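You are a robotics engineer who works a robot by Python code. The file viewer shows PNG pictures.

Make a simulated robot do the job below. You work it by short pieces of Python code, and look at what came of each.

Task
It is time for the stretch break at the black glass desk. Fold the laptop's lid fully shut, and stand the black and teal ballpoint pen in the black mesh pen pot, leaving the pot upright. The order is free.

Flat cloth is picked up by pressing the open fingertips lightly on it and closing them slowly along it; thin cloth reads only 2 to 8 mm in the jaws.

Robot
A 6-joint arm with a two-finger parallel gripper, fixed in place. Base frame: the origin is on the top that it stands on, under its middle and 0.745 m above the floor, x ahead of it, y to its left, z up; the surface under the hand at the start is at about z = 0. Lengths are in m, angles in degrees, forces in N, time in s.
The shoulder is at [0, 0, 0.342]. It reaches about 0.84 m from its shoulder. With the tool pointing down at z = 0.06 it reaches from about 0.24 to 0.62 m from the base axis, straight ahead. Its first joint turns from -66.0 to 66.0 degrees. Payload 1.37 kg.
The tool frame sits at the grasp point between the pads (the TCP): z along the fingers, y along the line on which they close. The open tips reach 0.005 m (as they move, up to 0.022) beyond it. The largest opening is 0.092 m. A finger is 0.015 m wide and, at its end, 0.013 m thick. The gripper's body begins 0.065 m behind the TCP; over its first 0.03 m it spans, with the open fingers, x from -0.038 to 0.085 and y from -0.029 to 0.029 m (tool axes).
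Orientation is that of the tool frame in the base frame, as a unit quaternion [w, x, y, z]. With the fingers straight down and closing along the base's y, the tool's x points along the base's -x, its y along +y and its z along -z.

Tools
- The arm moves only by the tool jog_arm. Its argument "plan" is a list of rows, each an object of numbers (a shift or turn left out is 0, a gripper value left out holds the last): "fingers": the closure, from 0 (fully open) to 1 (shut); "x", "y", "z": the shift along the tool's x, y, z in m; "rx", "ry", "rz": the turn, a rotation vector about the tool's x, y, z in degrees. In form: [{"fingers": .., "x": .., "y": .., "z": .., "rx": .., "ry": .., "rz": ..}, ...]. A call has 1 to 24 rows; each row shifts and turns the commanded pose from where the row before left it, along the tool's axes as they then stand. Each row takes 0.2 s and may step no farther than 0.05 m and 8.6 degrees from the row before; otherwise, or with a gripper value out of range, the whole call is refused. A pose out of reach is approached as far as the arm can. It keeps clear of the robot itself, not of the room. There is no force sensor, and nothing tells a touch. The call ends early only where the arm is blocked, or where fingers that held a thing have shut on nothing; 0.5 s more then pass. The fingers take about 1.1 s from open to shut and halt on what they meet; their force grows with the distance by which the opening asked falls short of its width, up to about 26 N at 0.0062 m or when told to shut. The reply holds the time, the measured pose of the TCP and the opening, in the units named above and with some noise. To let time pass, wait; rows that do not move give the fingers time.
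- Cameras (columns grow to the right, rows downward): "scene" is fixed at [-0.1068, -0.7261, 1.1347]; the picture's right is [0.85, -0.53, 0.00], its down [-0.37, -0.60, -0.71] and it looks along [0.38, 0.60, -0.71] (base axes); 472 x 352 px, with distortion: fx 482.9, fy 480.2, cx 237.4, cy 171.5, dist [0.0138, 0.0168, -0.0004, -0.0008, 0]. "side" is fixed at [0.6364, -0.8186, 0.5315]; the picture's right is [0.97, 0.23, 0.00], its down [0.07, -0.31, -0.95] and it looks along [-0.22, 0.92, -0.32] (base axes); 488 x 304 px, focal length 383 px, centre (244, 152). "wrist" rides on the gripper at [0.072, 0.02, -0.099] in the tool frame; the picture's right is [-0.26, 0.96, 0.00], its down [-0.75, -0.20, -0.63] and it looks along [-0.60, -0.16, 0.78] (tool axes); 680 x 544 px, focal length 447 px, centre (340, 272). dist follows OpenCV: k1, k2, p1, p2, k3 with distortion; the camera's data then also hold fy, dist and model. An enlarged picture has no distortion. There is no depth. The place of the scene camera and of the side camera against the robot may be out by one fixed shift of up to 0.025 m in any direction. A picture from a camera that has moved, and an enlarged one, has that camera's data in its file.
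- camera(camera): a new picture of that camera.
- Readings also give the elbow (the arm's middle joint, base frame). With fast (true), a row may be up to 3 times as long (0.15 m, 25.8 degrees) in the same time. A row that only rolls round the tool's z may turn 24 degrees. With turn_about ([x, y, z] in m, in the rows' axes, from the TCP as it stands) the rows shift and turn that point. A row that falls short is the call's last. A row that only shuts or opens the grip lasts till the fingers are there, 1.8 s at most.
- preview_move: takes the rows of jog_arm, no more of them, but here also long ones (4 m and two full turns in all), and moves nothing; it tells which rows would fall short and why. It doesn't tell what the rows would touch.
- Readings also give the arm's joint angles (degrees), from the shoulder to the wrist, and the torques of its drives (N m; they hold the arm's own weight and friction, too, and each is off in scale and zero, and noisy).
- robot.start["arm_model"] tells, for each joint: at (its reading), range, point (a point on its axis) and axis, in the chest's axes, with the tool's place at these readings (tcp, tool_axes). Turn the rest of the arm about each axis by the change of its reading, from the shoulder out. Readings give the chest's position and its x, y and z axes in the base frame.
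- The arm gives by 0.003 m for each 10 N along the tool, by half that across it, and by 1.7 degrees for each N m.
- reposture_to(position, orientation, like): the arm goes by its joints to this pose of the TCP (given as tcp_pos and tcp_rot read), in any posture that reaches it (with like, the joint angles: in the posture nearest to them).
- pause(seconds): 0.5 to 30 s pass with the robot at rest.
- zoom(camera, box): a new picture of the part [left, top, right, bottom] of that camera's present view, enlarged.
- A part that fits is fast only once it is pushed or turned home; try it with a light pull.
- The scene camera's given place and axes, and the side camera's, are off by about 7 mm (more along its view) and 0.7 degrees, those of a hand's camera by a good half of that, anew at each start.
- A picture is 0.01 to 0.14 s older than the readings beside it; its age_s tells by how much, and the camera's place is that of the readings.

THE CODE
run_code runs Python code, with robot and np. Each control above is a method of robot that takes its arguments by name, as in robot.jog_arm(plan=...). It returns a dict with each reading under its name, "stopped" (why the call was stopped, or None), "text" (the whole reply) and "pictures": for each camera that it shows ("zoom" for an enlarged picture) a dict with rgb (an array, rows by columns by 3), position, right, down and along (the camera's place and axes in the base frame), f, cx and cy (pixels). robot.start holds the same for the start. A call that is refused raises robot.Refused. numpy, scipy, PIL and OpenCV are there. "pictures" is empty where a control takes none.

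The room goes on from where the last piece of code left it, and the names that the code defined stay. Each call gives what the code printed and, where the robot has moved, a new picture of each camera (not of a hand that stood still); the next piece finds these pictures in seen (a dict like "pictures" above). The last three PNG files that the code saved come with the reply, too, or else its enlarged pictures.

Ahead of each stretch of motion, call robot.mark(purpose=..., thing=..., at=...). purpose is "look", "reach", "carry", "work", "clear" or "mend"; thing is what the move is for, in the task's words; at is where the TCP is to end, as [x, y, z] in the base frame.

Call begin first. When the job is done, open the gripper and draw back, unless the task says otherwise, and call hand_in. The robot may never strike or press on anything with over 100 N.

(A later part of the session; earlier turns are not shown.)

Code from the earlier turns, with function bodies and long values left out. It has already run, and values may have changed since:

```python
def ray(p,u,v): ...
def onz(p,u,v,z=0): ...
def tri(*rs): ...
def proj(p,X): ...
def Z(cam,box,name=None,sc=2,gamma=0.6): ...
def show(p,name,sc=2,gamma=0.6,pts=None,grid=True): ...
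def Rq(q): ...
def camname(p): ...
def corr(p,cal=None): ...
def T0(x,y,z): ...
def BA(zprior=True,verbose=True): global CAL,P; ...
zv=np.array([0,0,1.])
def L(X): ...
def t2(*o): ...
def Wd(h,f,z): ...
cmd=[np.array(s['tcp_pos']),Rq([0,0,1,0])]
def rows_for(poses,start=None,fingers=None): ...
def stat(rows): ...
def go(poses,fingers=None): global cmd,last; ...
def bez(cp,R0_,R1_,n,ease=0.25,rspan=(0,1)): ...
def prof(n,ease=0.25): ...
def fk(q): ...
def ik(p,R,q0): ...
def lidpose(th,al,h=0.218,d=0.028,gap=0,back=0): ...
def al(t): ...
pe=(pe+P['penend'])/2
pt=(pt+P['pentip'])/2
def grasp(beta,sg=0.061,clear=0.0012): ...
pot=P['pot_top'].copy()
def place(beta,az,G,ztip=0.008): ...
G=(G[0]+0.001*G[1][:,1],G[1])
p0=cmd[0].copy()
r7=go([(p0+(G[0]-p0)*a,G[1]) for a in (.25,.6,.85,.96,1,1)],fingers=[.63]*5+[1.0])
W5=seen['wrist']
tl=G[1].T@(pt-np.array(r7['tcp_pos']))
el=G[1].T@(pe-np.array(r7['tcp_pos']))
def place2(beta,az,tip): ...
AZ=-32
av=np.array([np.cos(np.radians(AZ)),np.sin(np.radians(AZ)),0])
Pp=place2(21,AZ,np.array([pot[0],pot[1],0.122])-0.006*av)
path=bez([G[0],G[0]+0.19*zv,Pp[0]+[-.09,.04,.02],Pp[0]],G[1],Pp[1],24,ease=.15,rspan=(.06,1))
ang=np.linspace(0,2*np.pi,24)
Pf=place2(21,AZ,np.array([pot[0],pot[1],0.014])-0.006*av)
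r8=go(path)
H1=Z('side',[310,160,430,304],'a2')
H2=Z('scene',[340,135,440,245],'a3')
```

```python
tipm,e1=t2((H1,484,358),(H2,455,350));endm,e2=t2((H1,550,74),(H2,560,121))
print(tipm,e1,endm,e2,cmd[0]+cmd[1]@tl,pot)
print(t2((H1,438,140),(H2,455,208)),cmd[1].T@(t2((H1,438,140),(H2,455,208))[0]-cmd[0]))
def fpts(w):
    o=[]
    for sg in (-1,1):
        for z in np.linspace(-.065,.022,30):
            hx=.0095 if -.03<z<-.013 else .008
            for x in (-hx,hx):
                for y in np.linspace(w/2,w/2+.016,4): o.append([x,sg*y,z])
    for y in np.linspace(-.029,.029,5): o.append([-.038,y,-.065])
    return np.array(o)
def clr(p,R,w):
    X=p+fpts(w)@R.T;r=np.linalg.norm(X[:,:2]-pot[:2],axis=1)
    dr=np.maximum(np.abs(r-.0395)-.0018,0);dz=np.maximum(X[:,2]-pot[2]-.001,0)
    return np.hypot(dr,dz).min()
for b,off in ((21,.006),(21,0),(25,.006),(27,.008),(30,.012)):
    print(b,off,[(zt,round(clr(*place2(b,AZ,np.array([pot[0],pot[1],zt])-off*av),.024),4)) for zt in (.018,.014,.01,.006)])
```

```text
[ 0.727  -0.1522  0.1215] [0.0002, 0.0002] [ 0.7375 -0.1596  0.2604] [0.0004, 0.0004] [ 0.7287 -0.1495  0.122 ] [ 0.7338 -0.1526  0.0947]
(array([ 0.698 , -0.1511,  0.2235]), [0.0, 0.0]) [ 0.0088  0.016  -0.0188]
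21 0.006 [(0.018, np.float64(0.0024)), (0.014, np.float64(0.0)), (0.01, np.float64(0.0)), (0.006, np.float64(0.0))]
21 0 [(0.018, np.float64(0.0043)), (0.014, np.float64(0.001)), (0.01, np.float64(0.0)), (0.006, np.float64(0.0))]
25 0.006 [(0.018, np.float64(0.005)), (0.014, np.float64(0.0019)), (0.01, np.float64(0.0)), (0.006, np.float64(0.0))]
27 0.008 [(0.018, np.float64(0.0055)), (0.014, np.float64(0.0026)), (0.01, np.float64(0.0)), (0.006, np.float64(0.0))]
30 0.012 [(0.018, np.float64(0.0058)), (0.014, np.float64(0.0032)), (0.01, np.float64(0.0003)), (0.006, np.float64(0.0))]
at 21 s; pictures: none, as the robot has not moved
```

```python
W6=seen['wrist']
dlt=(cmd[0]+cmd[1]@tl)-tipm;print(dlt)
def fpts(w):
    o=[]
    for sg in (-1,1):
        for z in np.linspace(-.065,.022,45):
            k=-.027<z<-.012
            for x in ((-.0095,.0095) if k else (-.008,.008)):
                for y in np.linspace(w/2,w/2+(.0155 if z<-.012 else .013),5): o.append([x,sg*y,z])
    for y in np.linspace(-.029,.029,5): o.append([-.038,y,-.065])
    return np.array(o)
for b,off in ((27,.003),(27,0),(30,.006),(30,.003),(33,.009),(33,.006)):
    print(b,off,[(zt,round(float(clr(*place2(b,AZ,np.array([pot[0],pot[1],zt])-off*av),.021)),4)) for zt in (.014,.012,.01,.008,.006)],ik(*place2(b,AZ,np.array([pot[0],pot[1],.01])-off*av+dlt),r8['joint angles'])[0].round(0))
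show(corr(W6),'a1',pts=[np.array([pot[0]+.041*np.cos(a),pot[1]+.041*np.sin(a),pot[2]]) for a in ang])
```

```text
[0.0017 0.0027 0.0005]
27 0.003 [(0.014, 0.0043), (0.012, 0.0028), (0.01, 0.0012), (0.008, 0.0), (0.006, 0.0)] [   6.   83.    0.   50. -118.   27.  -47.]
27 0 [(0.014, 0.0053), (0.012, 0.004), (0.01, 0.0024), (0.008, 0.0009), (0.006, 0.0)] [   6.   84.    0.   48. -116.   26.  -48.]
30 0.006 [(0.014, 0.0055), (0.012, 0.0041), (0.01, 0.0026), (0.008, 0.0012), (0.006, 0.0)] [   6.   83.    0.   48. -109.   24.  -56.]
30 0.003 [(0.014, 0.0039), (0.012, 0.0037), (0.01, 0.0037), (0.008, 0.0025), (0.006, 0.001)] [   6.   84.    0.   46. -107.   23.  -58.]
33 0.009 [(0.014, 0.0048), (0.012, 0.0048), (0.01, 0.0039), (0.008, 0.0025), (0.006, 0.0011)] [  6.  83.   0.  45. -97.  22. -68.]
33 0.006 [(0.014, 0.0028), (0.012, 0.0028), (0.01, 0.0028), (0.008, 0.0028), (0.006, 0.0025)] [  6.  84.   0.  44. -95.  21. -70.]
at 21 s; pictures: a1.png
```

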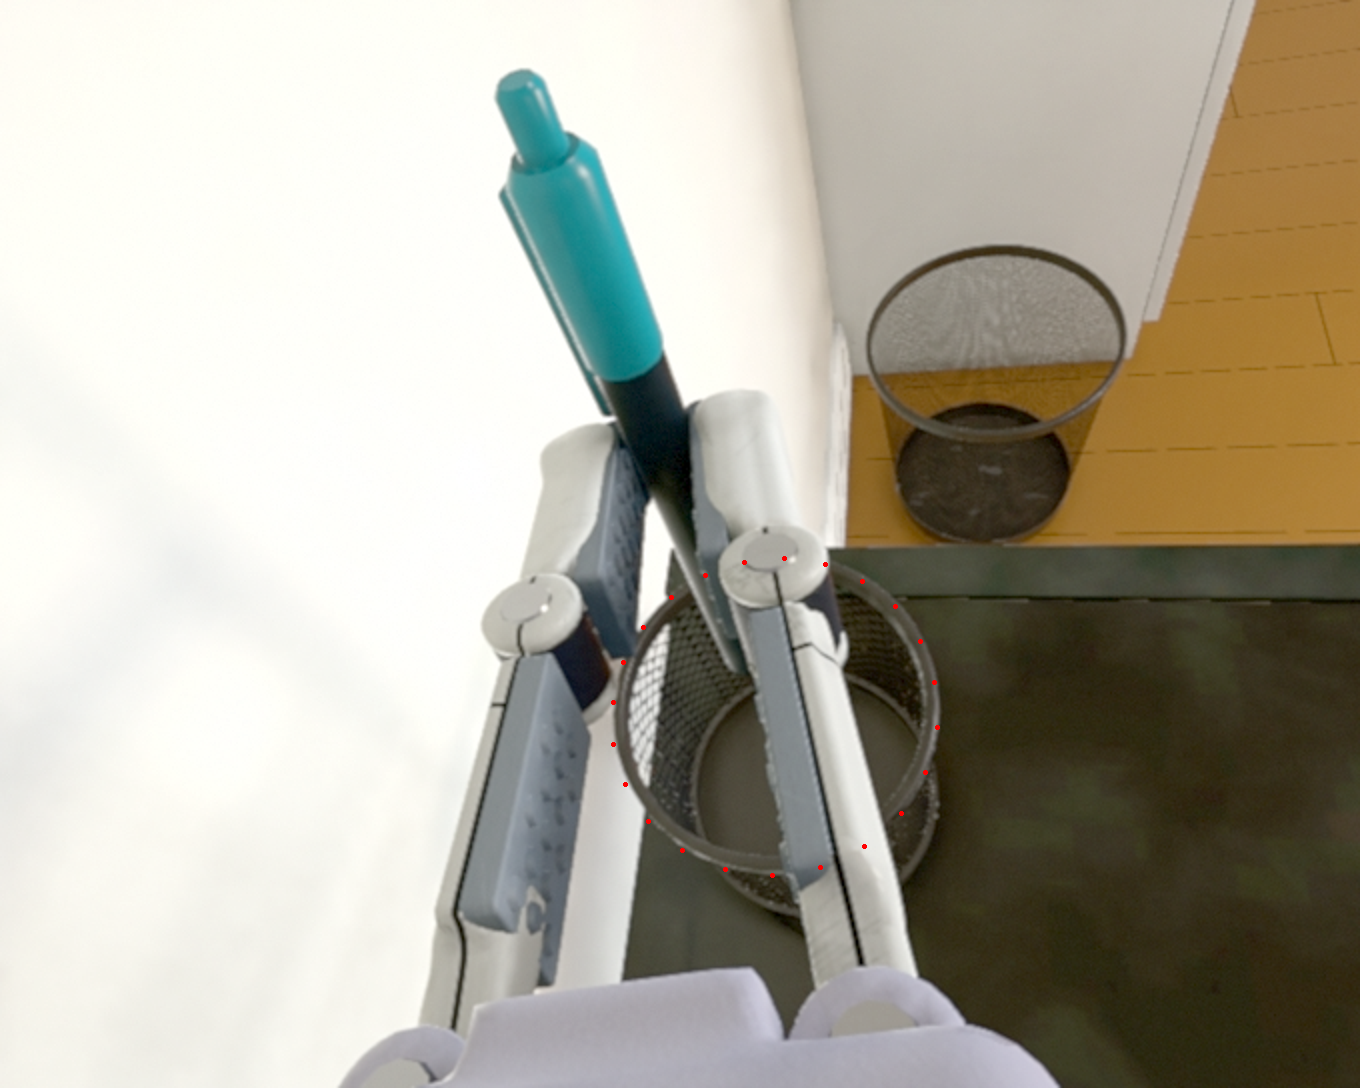

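```python
tl[1]=0
Pf=place2(29,AZ,np.array([pot[0],pot[1],0.0115])-0.004*av)
path=bez([cmd[0],Pf[0]],cmd[1],Pf[1],9,ease=.35,rspan=(0,.9))
print(stat(rows_for(path)),[round(float(clr(p,R,.01)),4) for p,R in path])
robot.mark(purpose='carry',thing='black and teal ballpoint pen',at=Pf[0].round(4).tolist())
r9=go(path)
H1=Z('side',[325,220,415,304],'a2');H2=Z('scene',[350,165,420,235],'a3')
```

```text
(9, np.float64(0.01708150461756809), np.float64(1.37053)) [0.0936, 0.0837, 0.0697, 0.053, 0.037, 0.0229, 0.0165, 0.011, 0.0069]
time: 23.1
tcp_pos: [0.7328, -0.1521, 0.0999]
tcp_rot: [0.142, 0.826, -0.239, 0.49]
width: 0.0101
joint angles: [5.9, 83.1, 0.0, 48.1, -112.1, 24.7, -52.6]
joint torques: [-0.31, -16.11, -0.11, -3.71, -0.31, 0.53, 0.04]
elbow: [0.3571, -0.0365, 0.3565]
joints allow a turn about the tool's z of: [220.0, -120.0]
chest position: [-0.001, -0.0002, 0.3424]
chest axes: [[1.0, 0.0, 0.0], [0.0, 1.0, 0.0], [0.0, 0.0, 1.0]]
err [ 0.0013 -0.0009  0.0011] [-0.262   0.3605  0.1204]
at 23 s; pictures: scene, wrist, side, a2.png, a3.png
```

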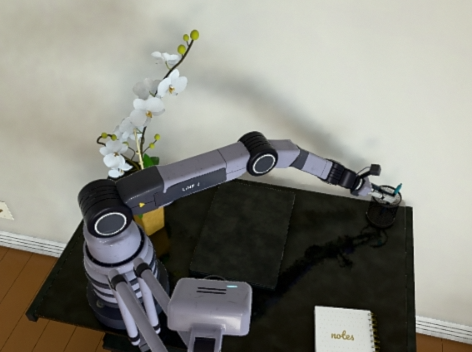

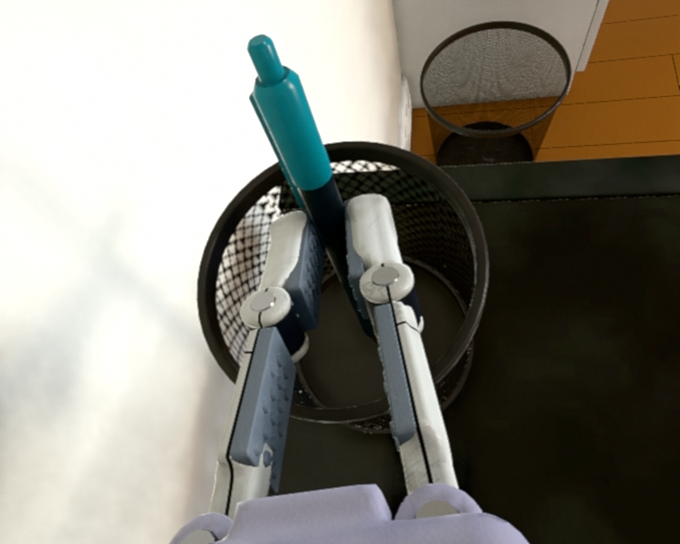

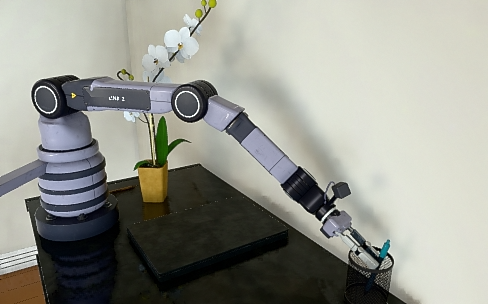

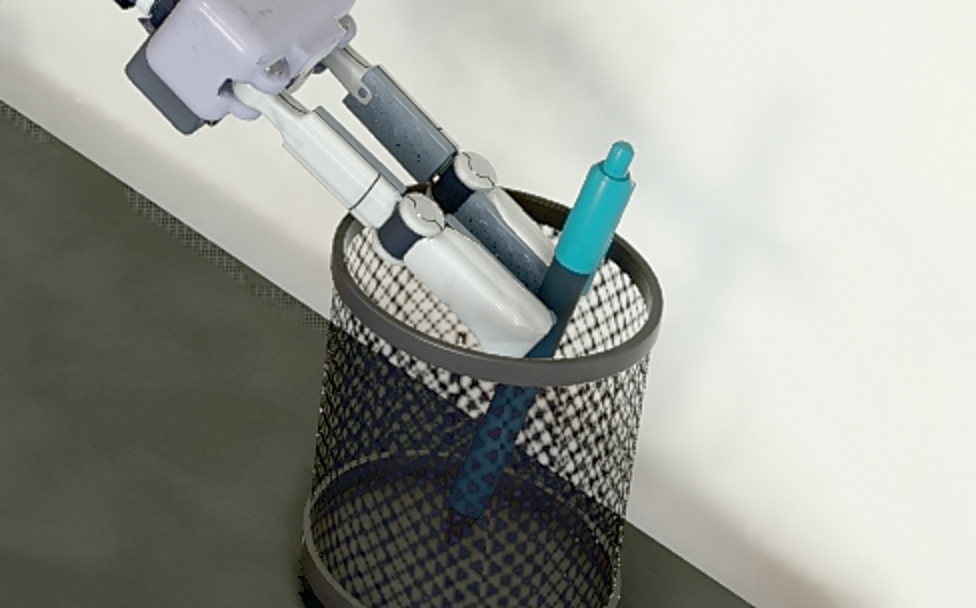

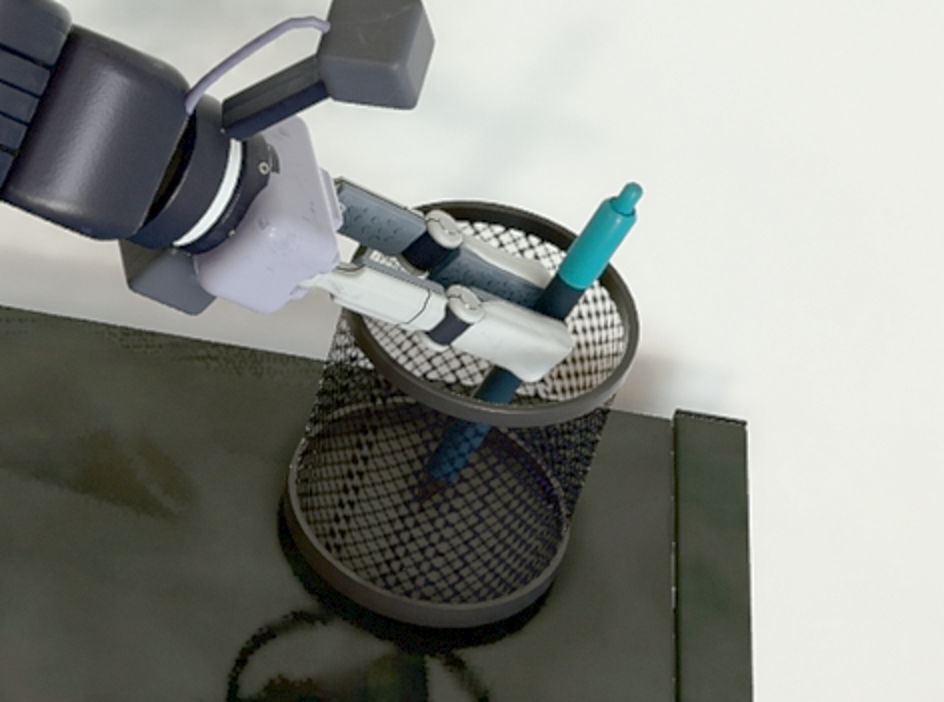

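```python
away=cmd[0]-0.10*cmd[1][:,2]+0.075*zv
robot.mark(purpose='clear',thing='black and teal ballpoint pen',at=away.round(4).tolist())
r10=go([(cmd[0],cmd[1])],fingers=0.785)
H1=Z('side',[325,220,415,304],'a2');H2=Z('scene',[350,165,420,235],'a3')
```

```text
time: 23.6
tcp_pos: [0.7328, -0.1521, 0.1001]
tcp_rot: [0.14, 0.829, -0.239, 0.487]
width: 0.0199
joint angles: [5.9, 83.0, 0.0, 47.9, -110.6, 24.3, -54.1]
joint torques: [0.02, -15.96, -0.16, -3.67, -0.29, 0.44, -0.01]
elbow: [0.3553, -0.0375, 0.3535]
joints allow a turn about the tool's z of: [220.0, -120.0]
chest position: [-0.001, -0.0002, 0.3424]
chest axes: [[1.0, 0.0, 0.0], [0.0, 1.0, 0.0], [0.0, 0.0, 1.0]]
err [ 0.0013 -0.0009  0.0013] [-0.1056 -0.1463  0.1023]
at 24 s; pictures: scene, wrist, side, a2.png, a3.png
```

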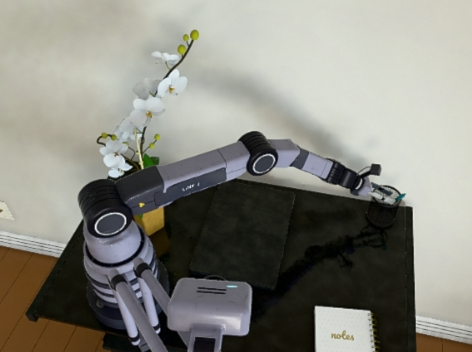

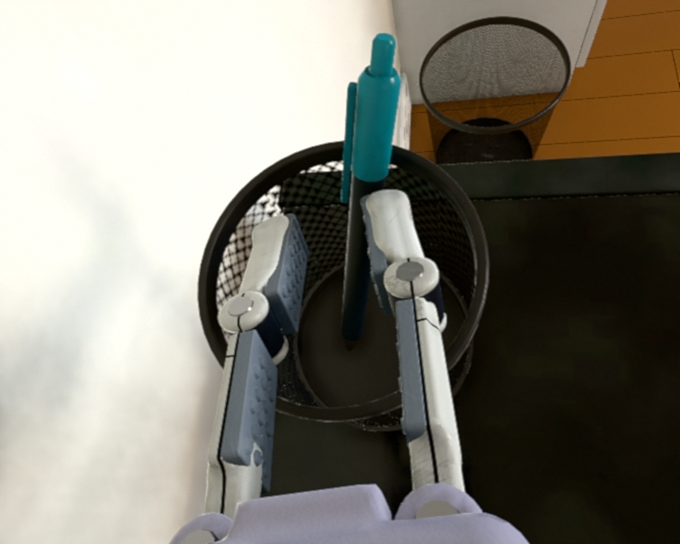

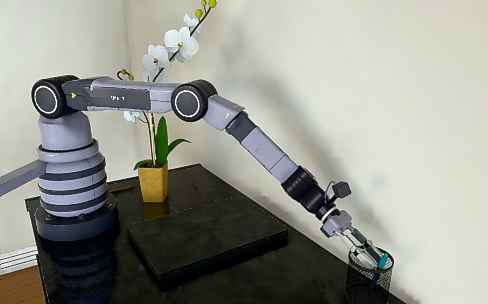

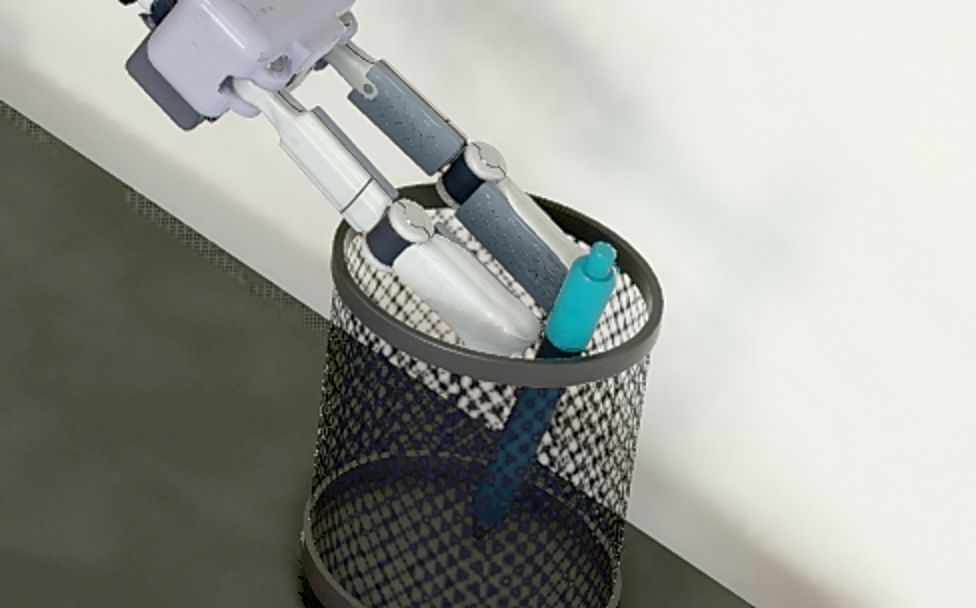

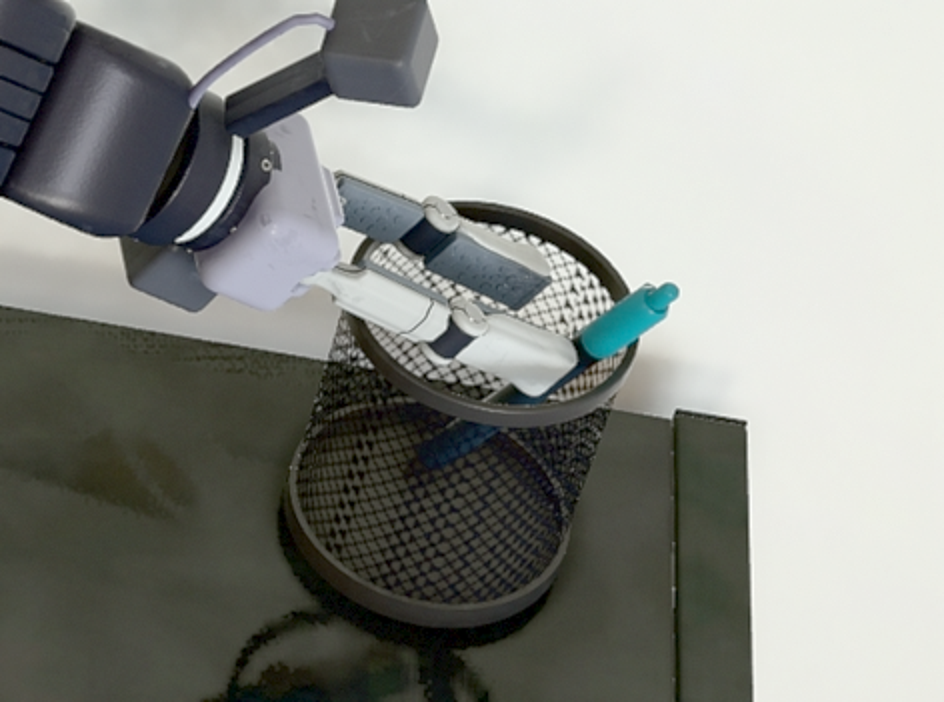

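```python
path=bez([cmd[0],away],cmd[1],cmd[1],10,ease=.3)
print([round(float(clr(p,R,.02)),4) for p,R in path],L(away))
r11=go(path,fingers=[.785]*4+[0]*6)
H0=Z('side',[110,185,310,295],'a1',gamma=0.5)
H1=Z('side',[325,220,415,304],'a2');H2=Z('scene',[350,165,420,235],'a3')
```

```text
[0.0075, 0.0143, 0.0198, 0.0318, 0.0471, 0.0634, 0.0808, 0.0966, 0.1078, 0.1141] [0.3893 0.54   0.2222]
time: 26.1
tcp_pos: [0.6577, -0.1037, 0.2234]
tcp_rot: [0.139, 0.828, -0.238, 0.488]
width: 0.092
joint angles: [1.7, 55.8, 0.0, 85.5, -123.5, 31.7, -36.4]
joint torques: [-0.05, -13.65, -0.06, -3.4, -0.2, 0.63, 0.0]
elbow: [0.3148, -0.0093, 0.5169]
joints allow a turn about the tool's z of: [210.0, -130.0]
chest position: [-0.001, -0.0002, 0.3424]
chest axes: [[1.0, 0.0, 0.0], [0.0, 1.0, 0.0], [0.0, 0.0, 1.0]]
err [0.0003 0.0012 0.0012] [ 0.0563 -0.0068  0.1067]
at 26 s; pictures: scene, wrist, side, a1.png, a2.png, a3.png
```

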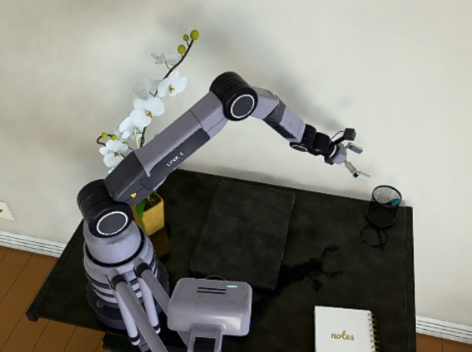

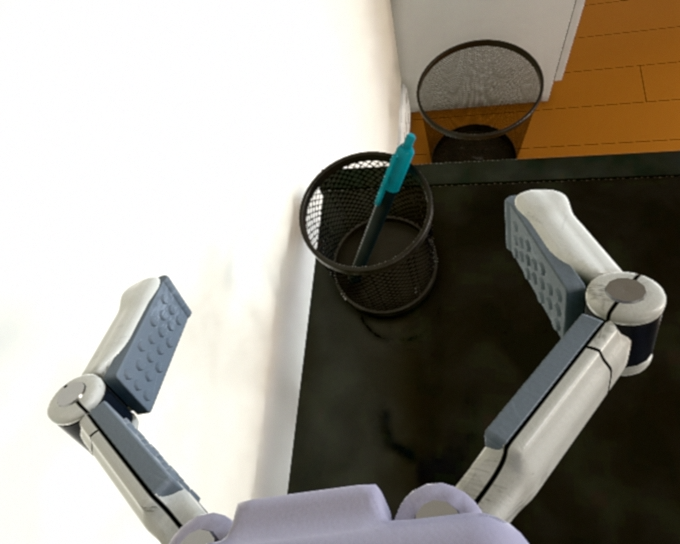

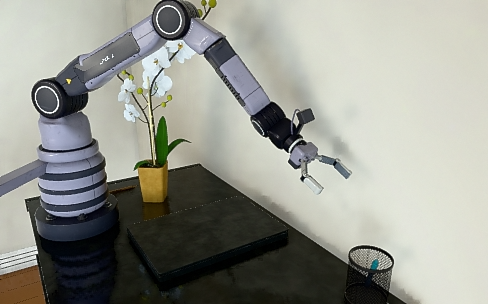

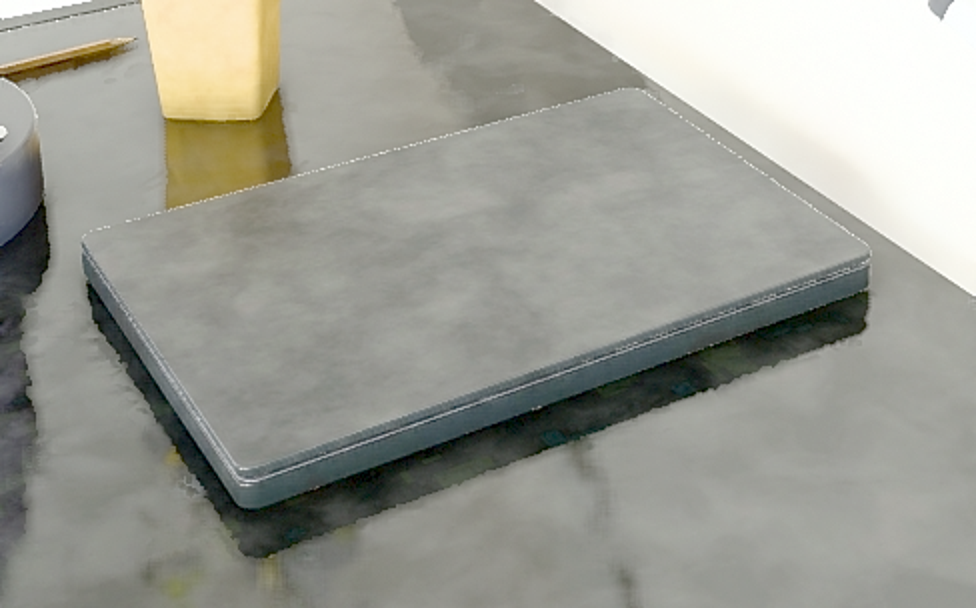

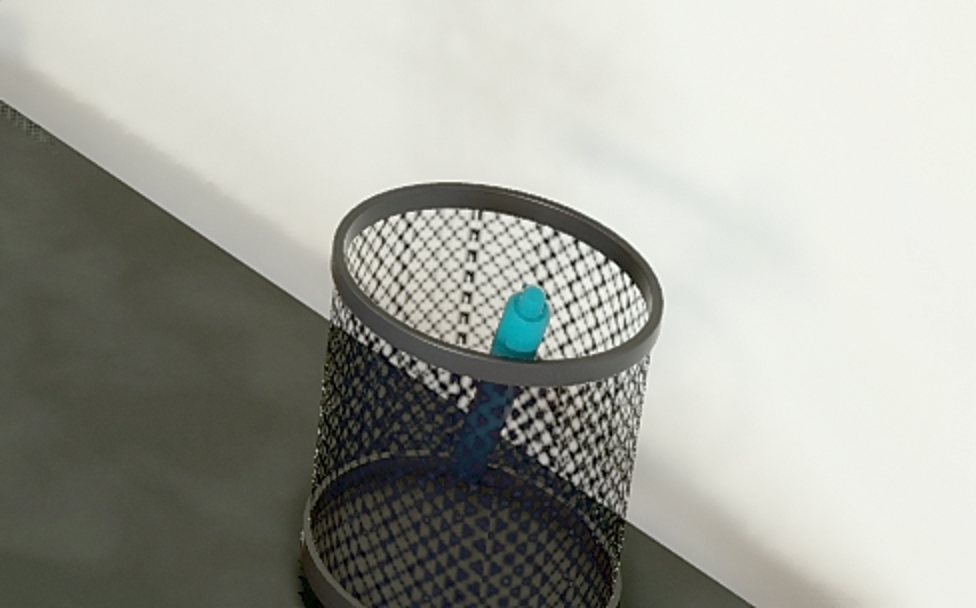

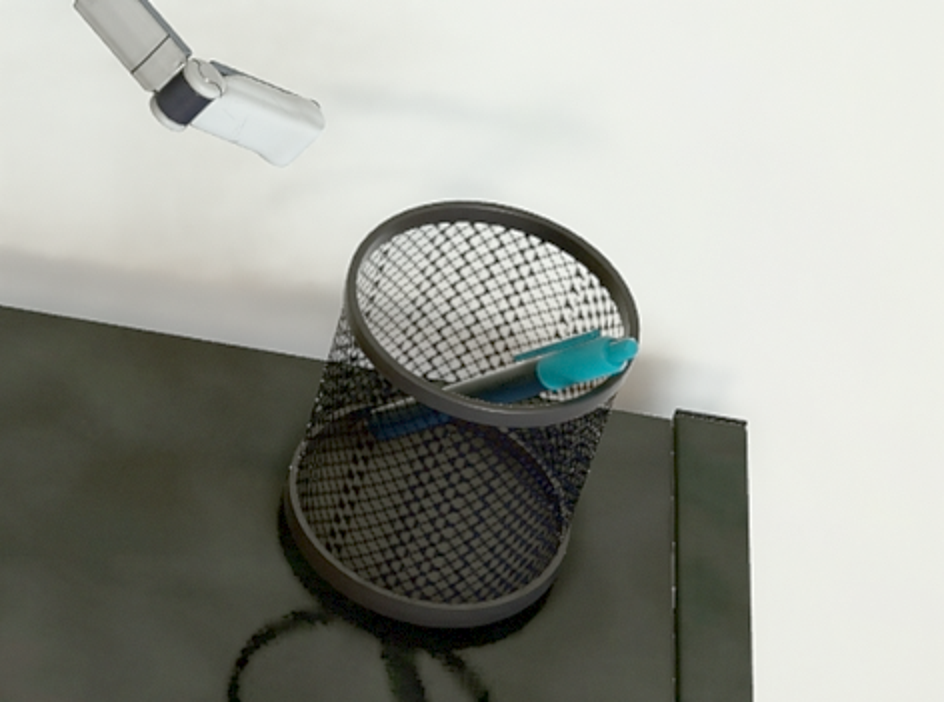

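```python
import time
time.sleep(1)
J1=Z('side',[325,220,415,304],'a1');J2=Z('scene',[350,165,420,235],'a2');J3=Z('wrist',[270,120,480,330],'a3')
def teal(p):
    a=p['rgb'].astype(int);m=(a[...,1]-a[...,0]>45)&(a[...,2]-a[...,0]>45);return np.argwhere(m).mean(0)
print(teal(H1),teal(J1),teal(H2),teal(J2))
print(t2((H1,533,295),(H2,633,347)))
```

```text
[160.7299 261.091 ] [160.7388 261.0881] [179.8434 292.1703] [179.8444 292.1842]
(array([ 0.7354, -0.1979,  0.1191]), [0.0001, 0.0001])
at 26 s; pictures: a1.png, a2.png, a3.png
```

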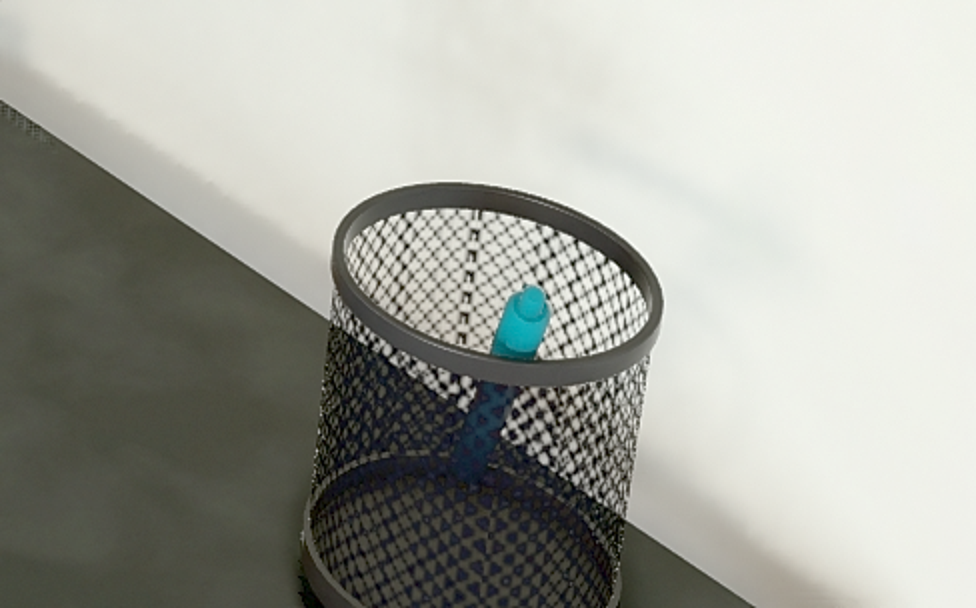

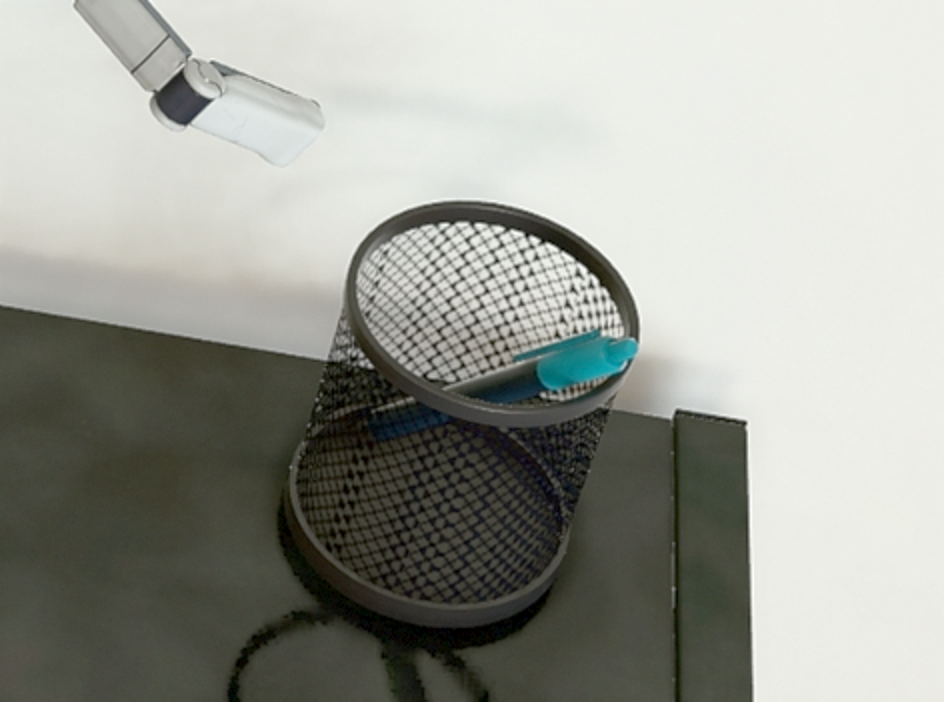

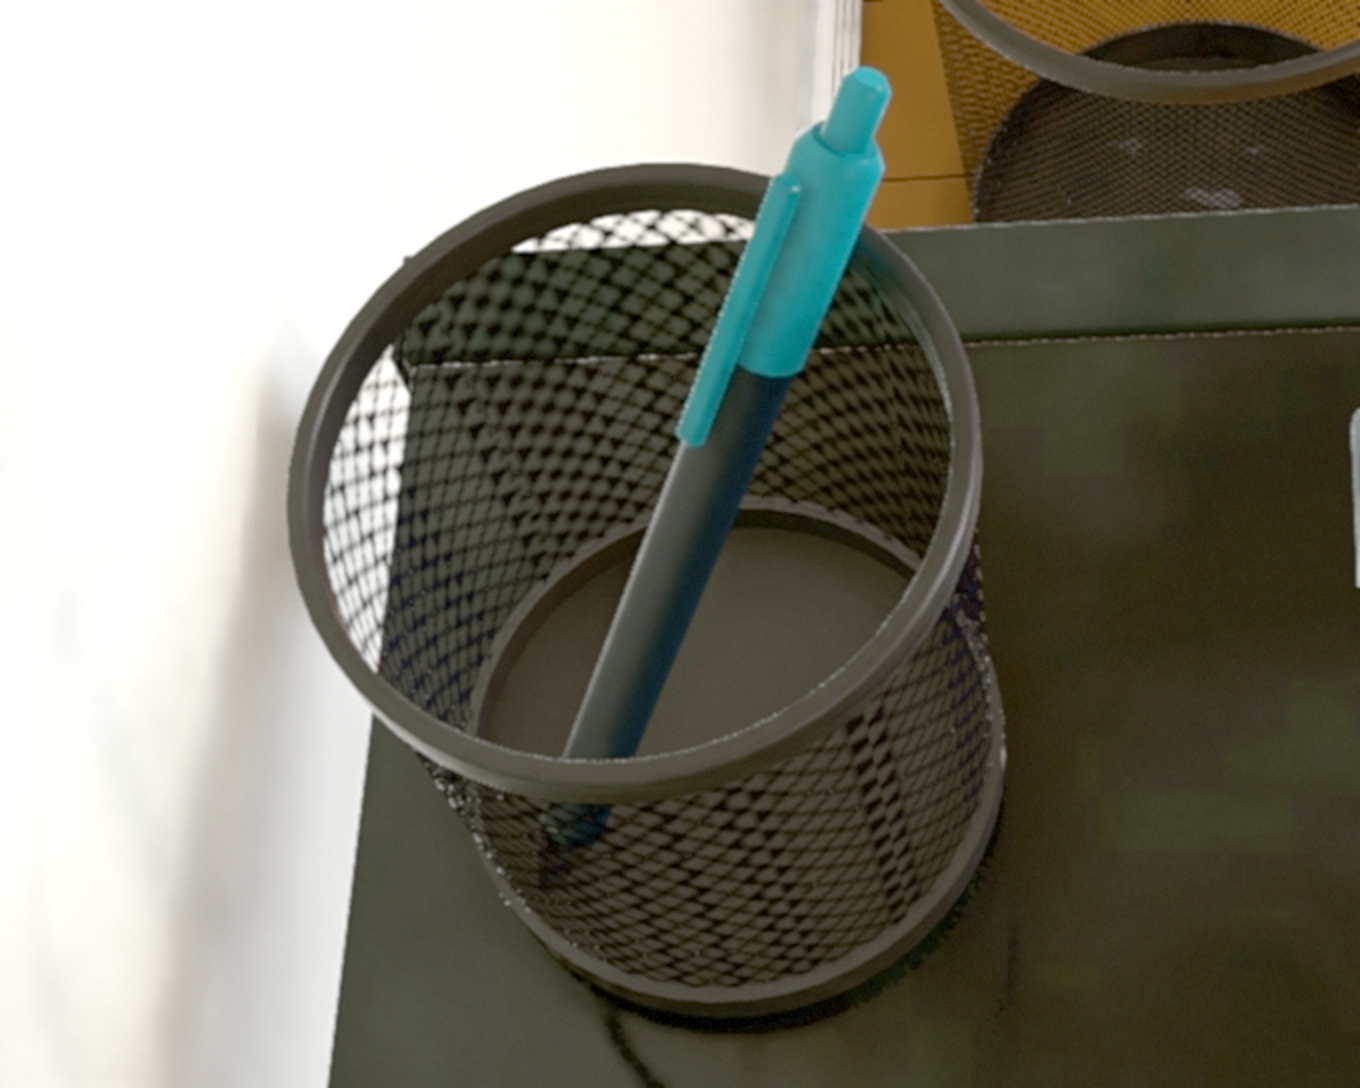

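Request:
hand_in()

```text
Handed in.
```

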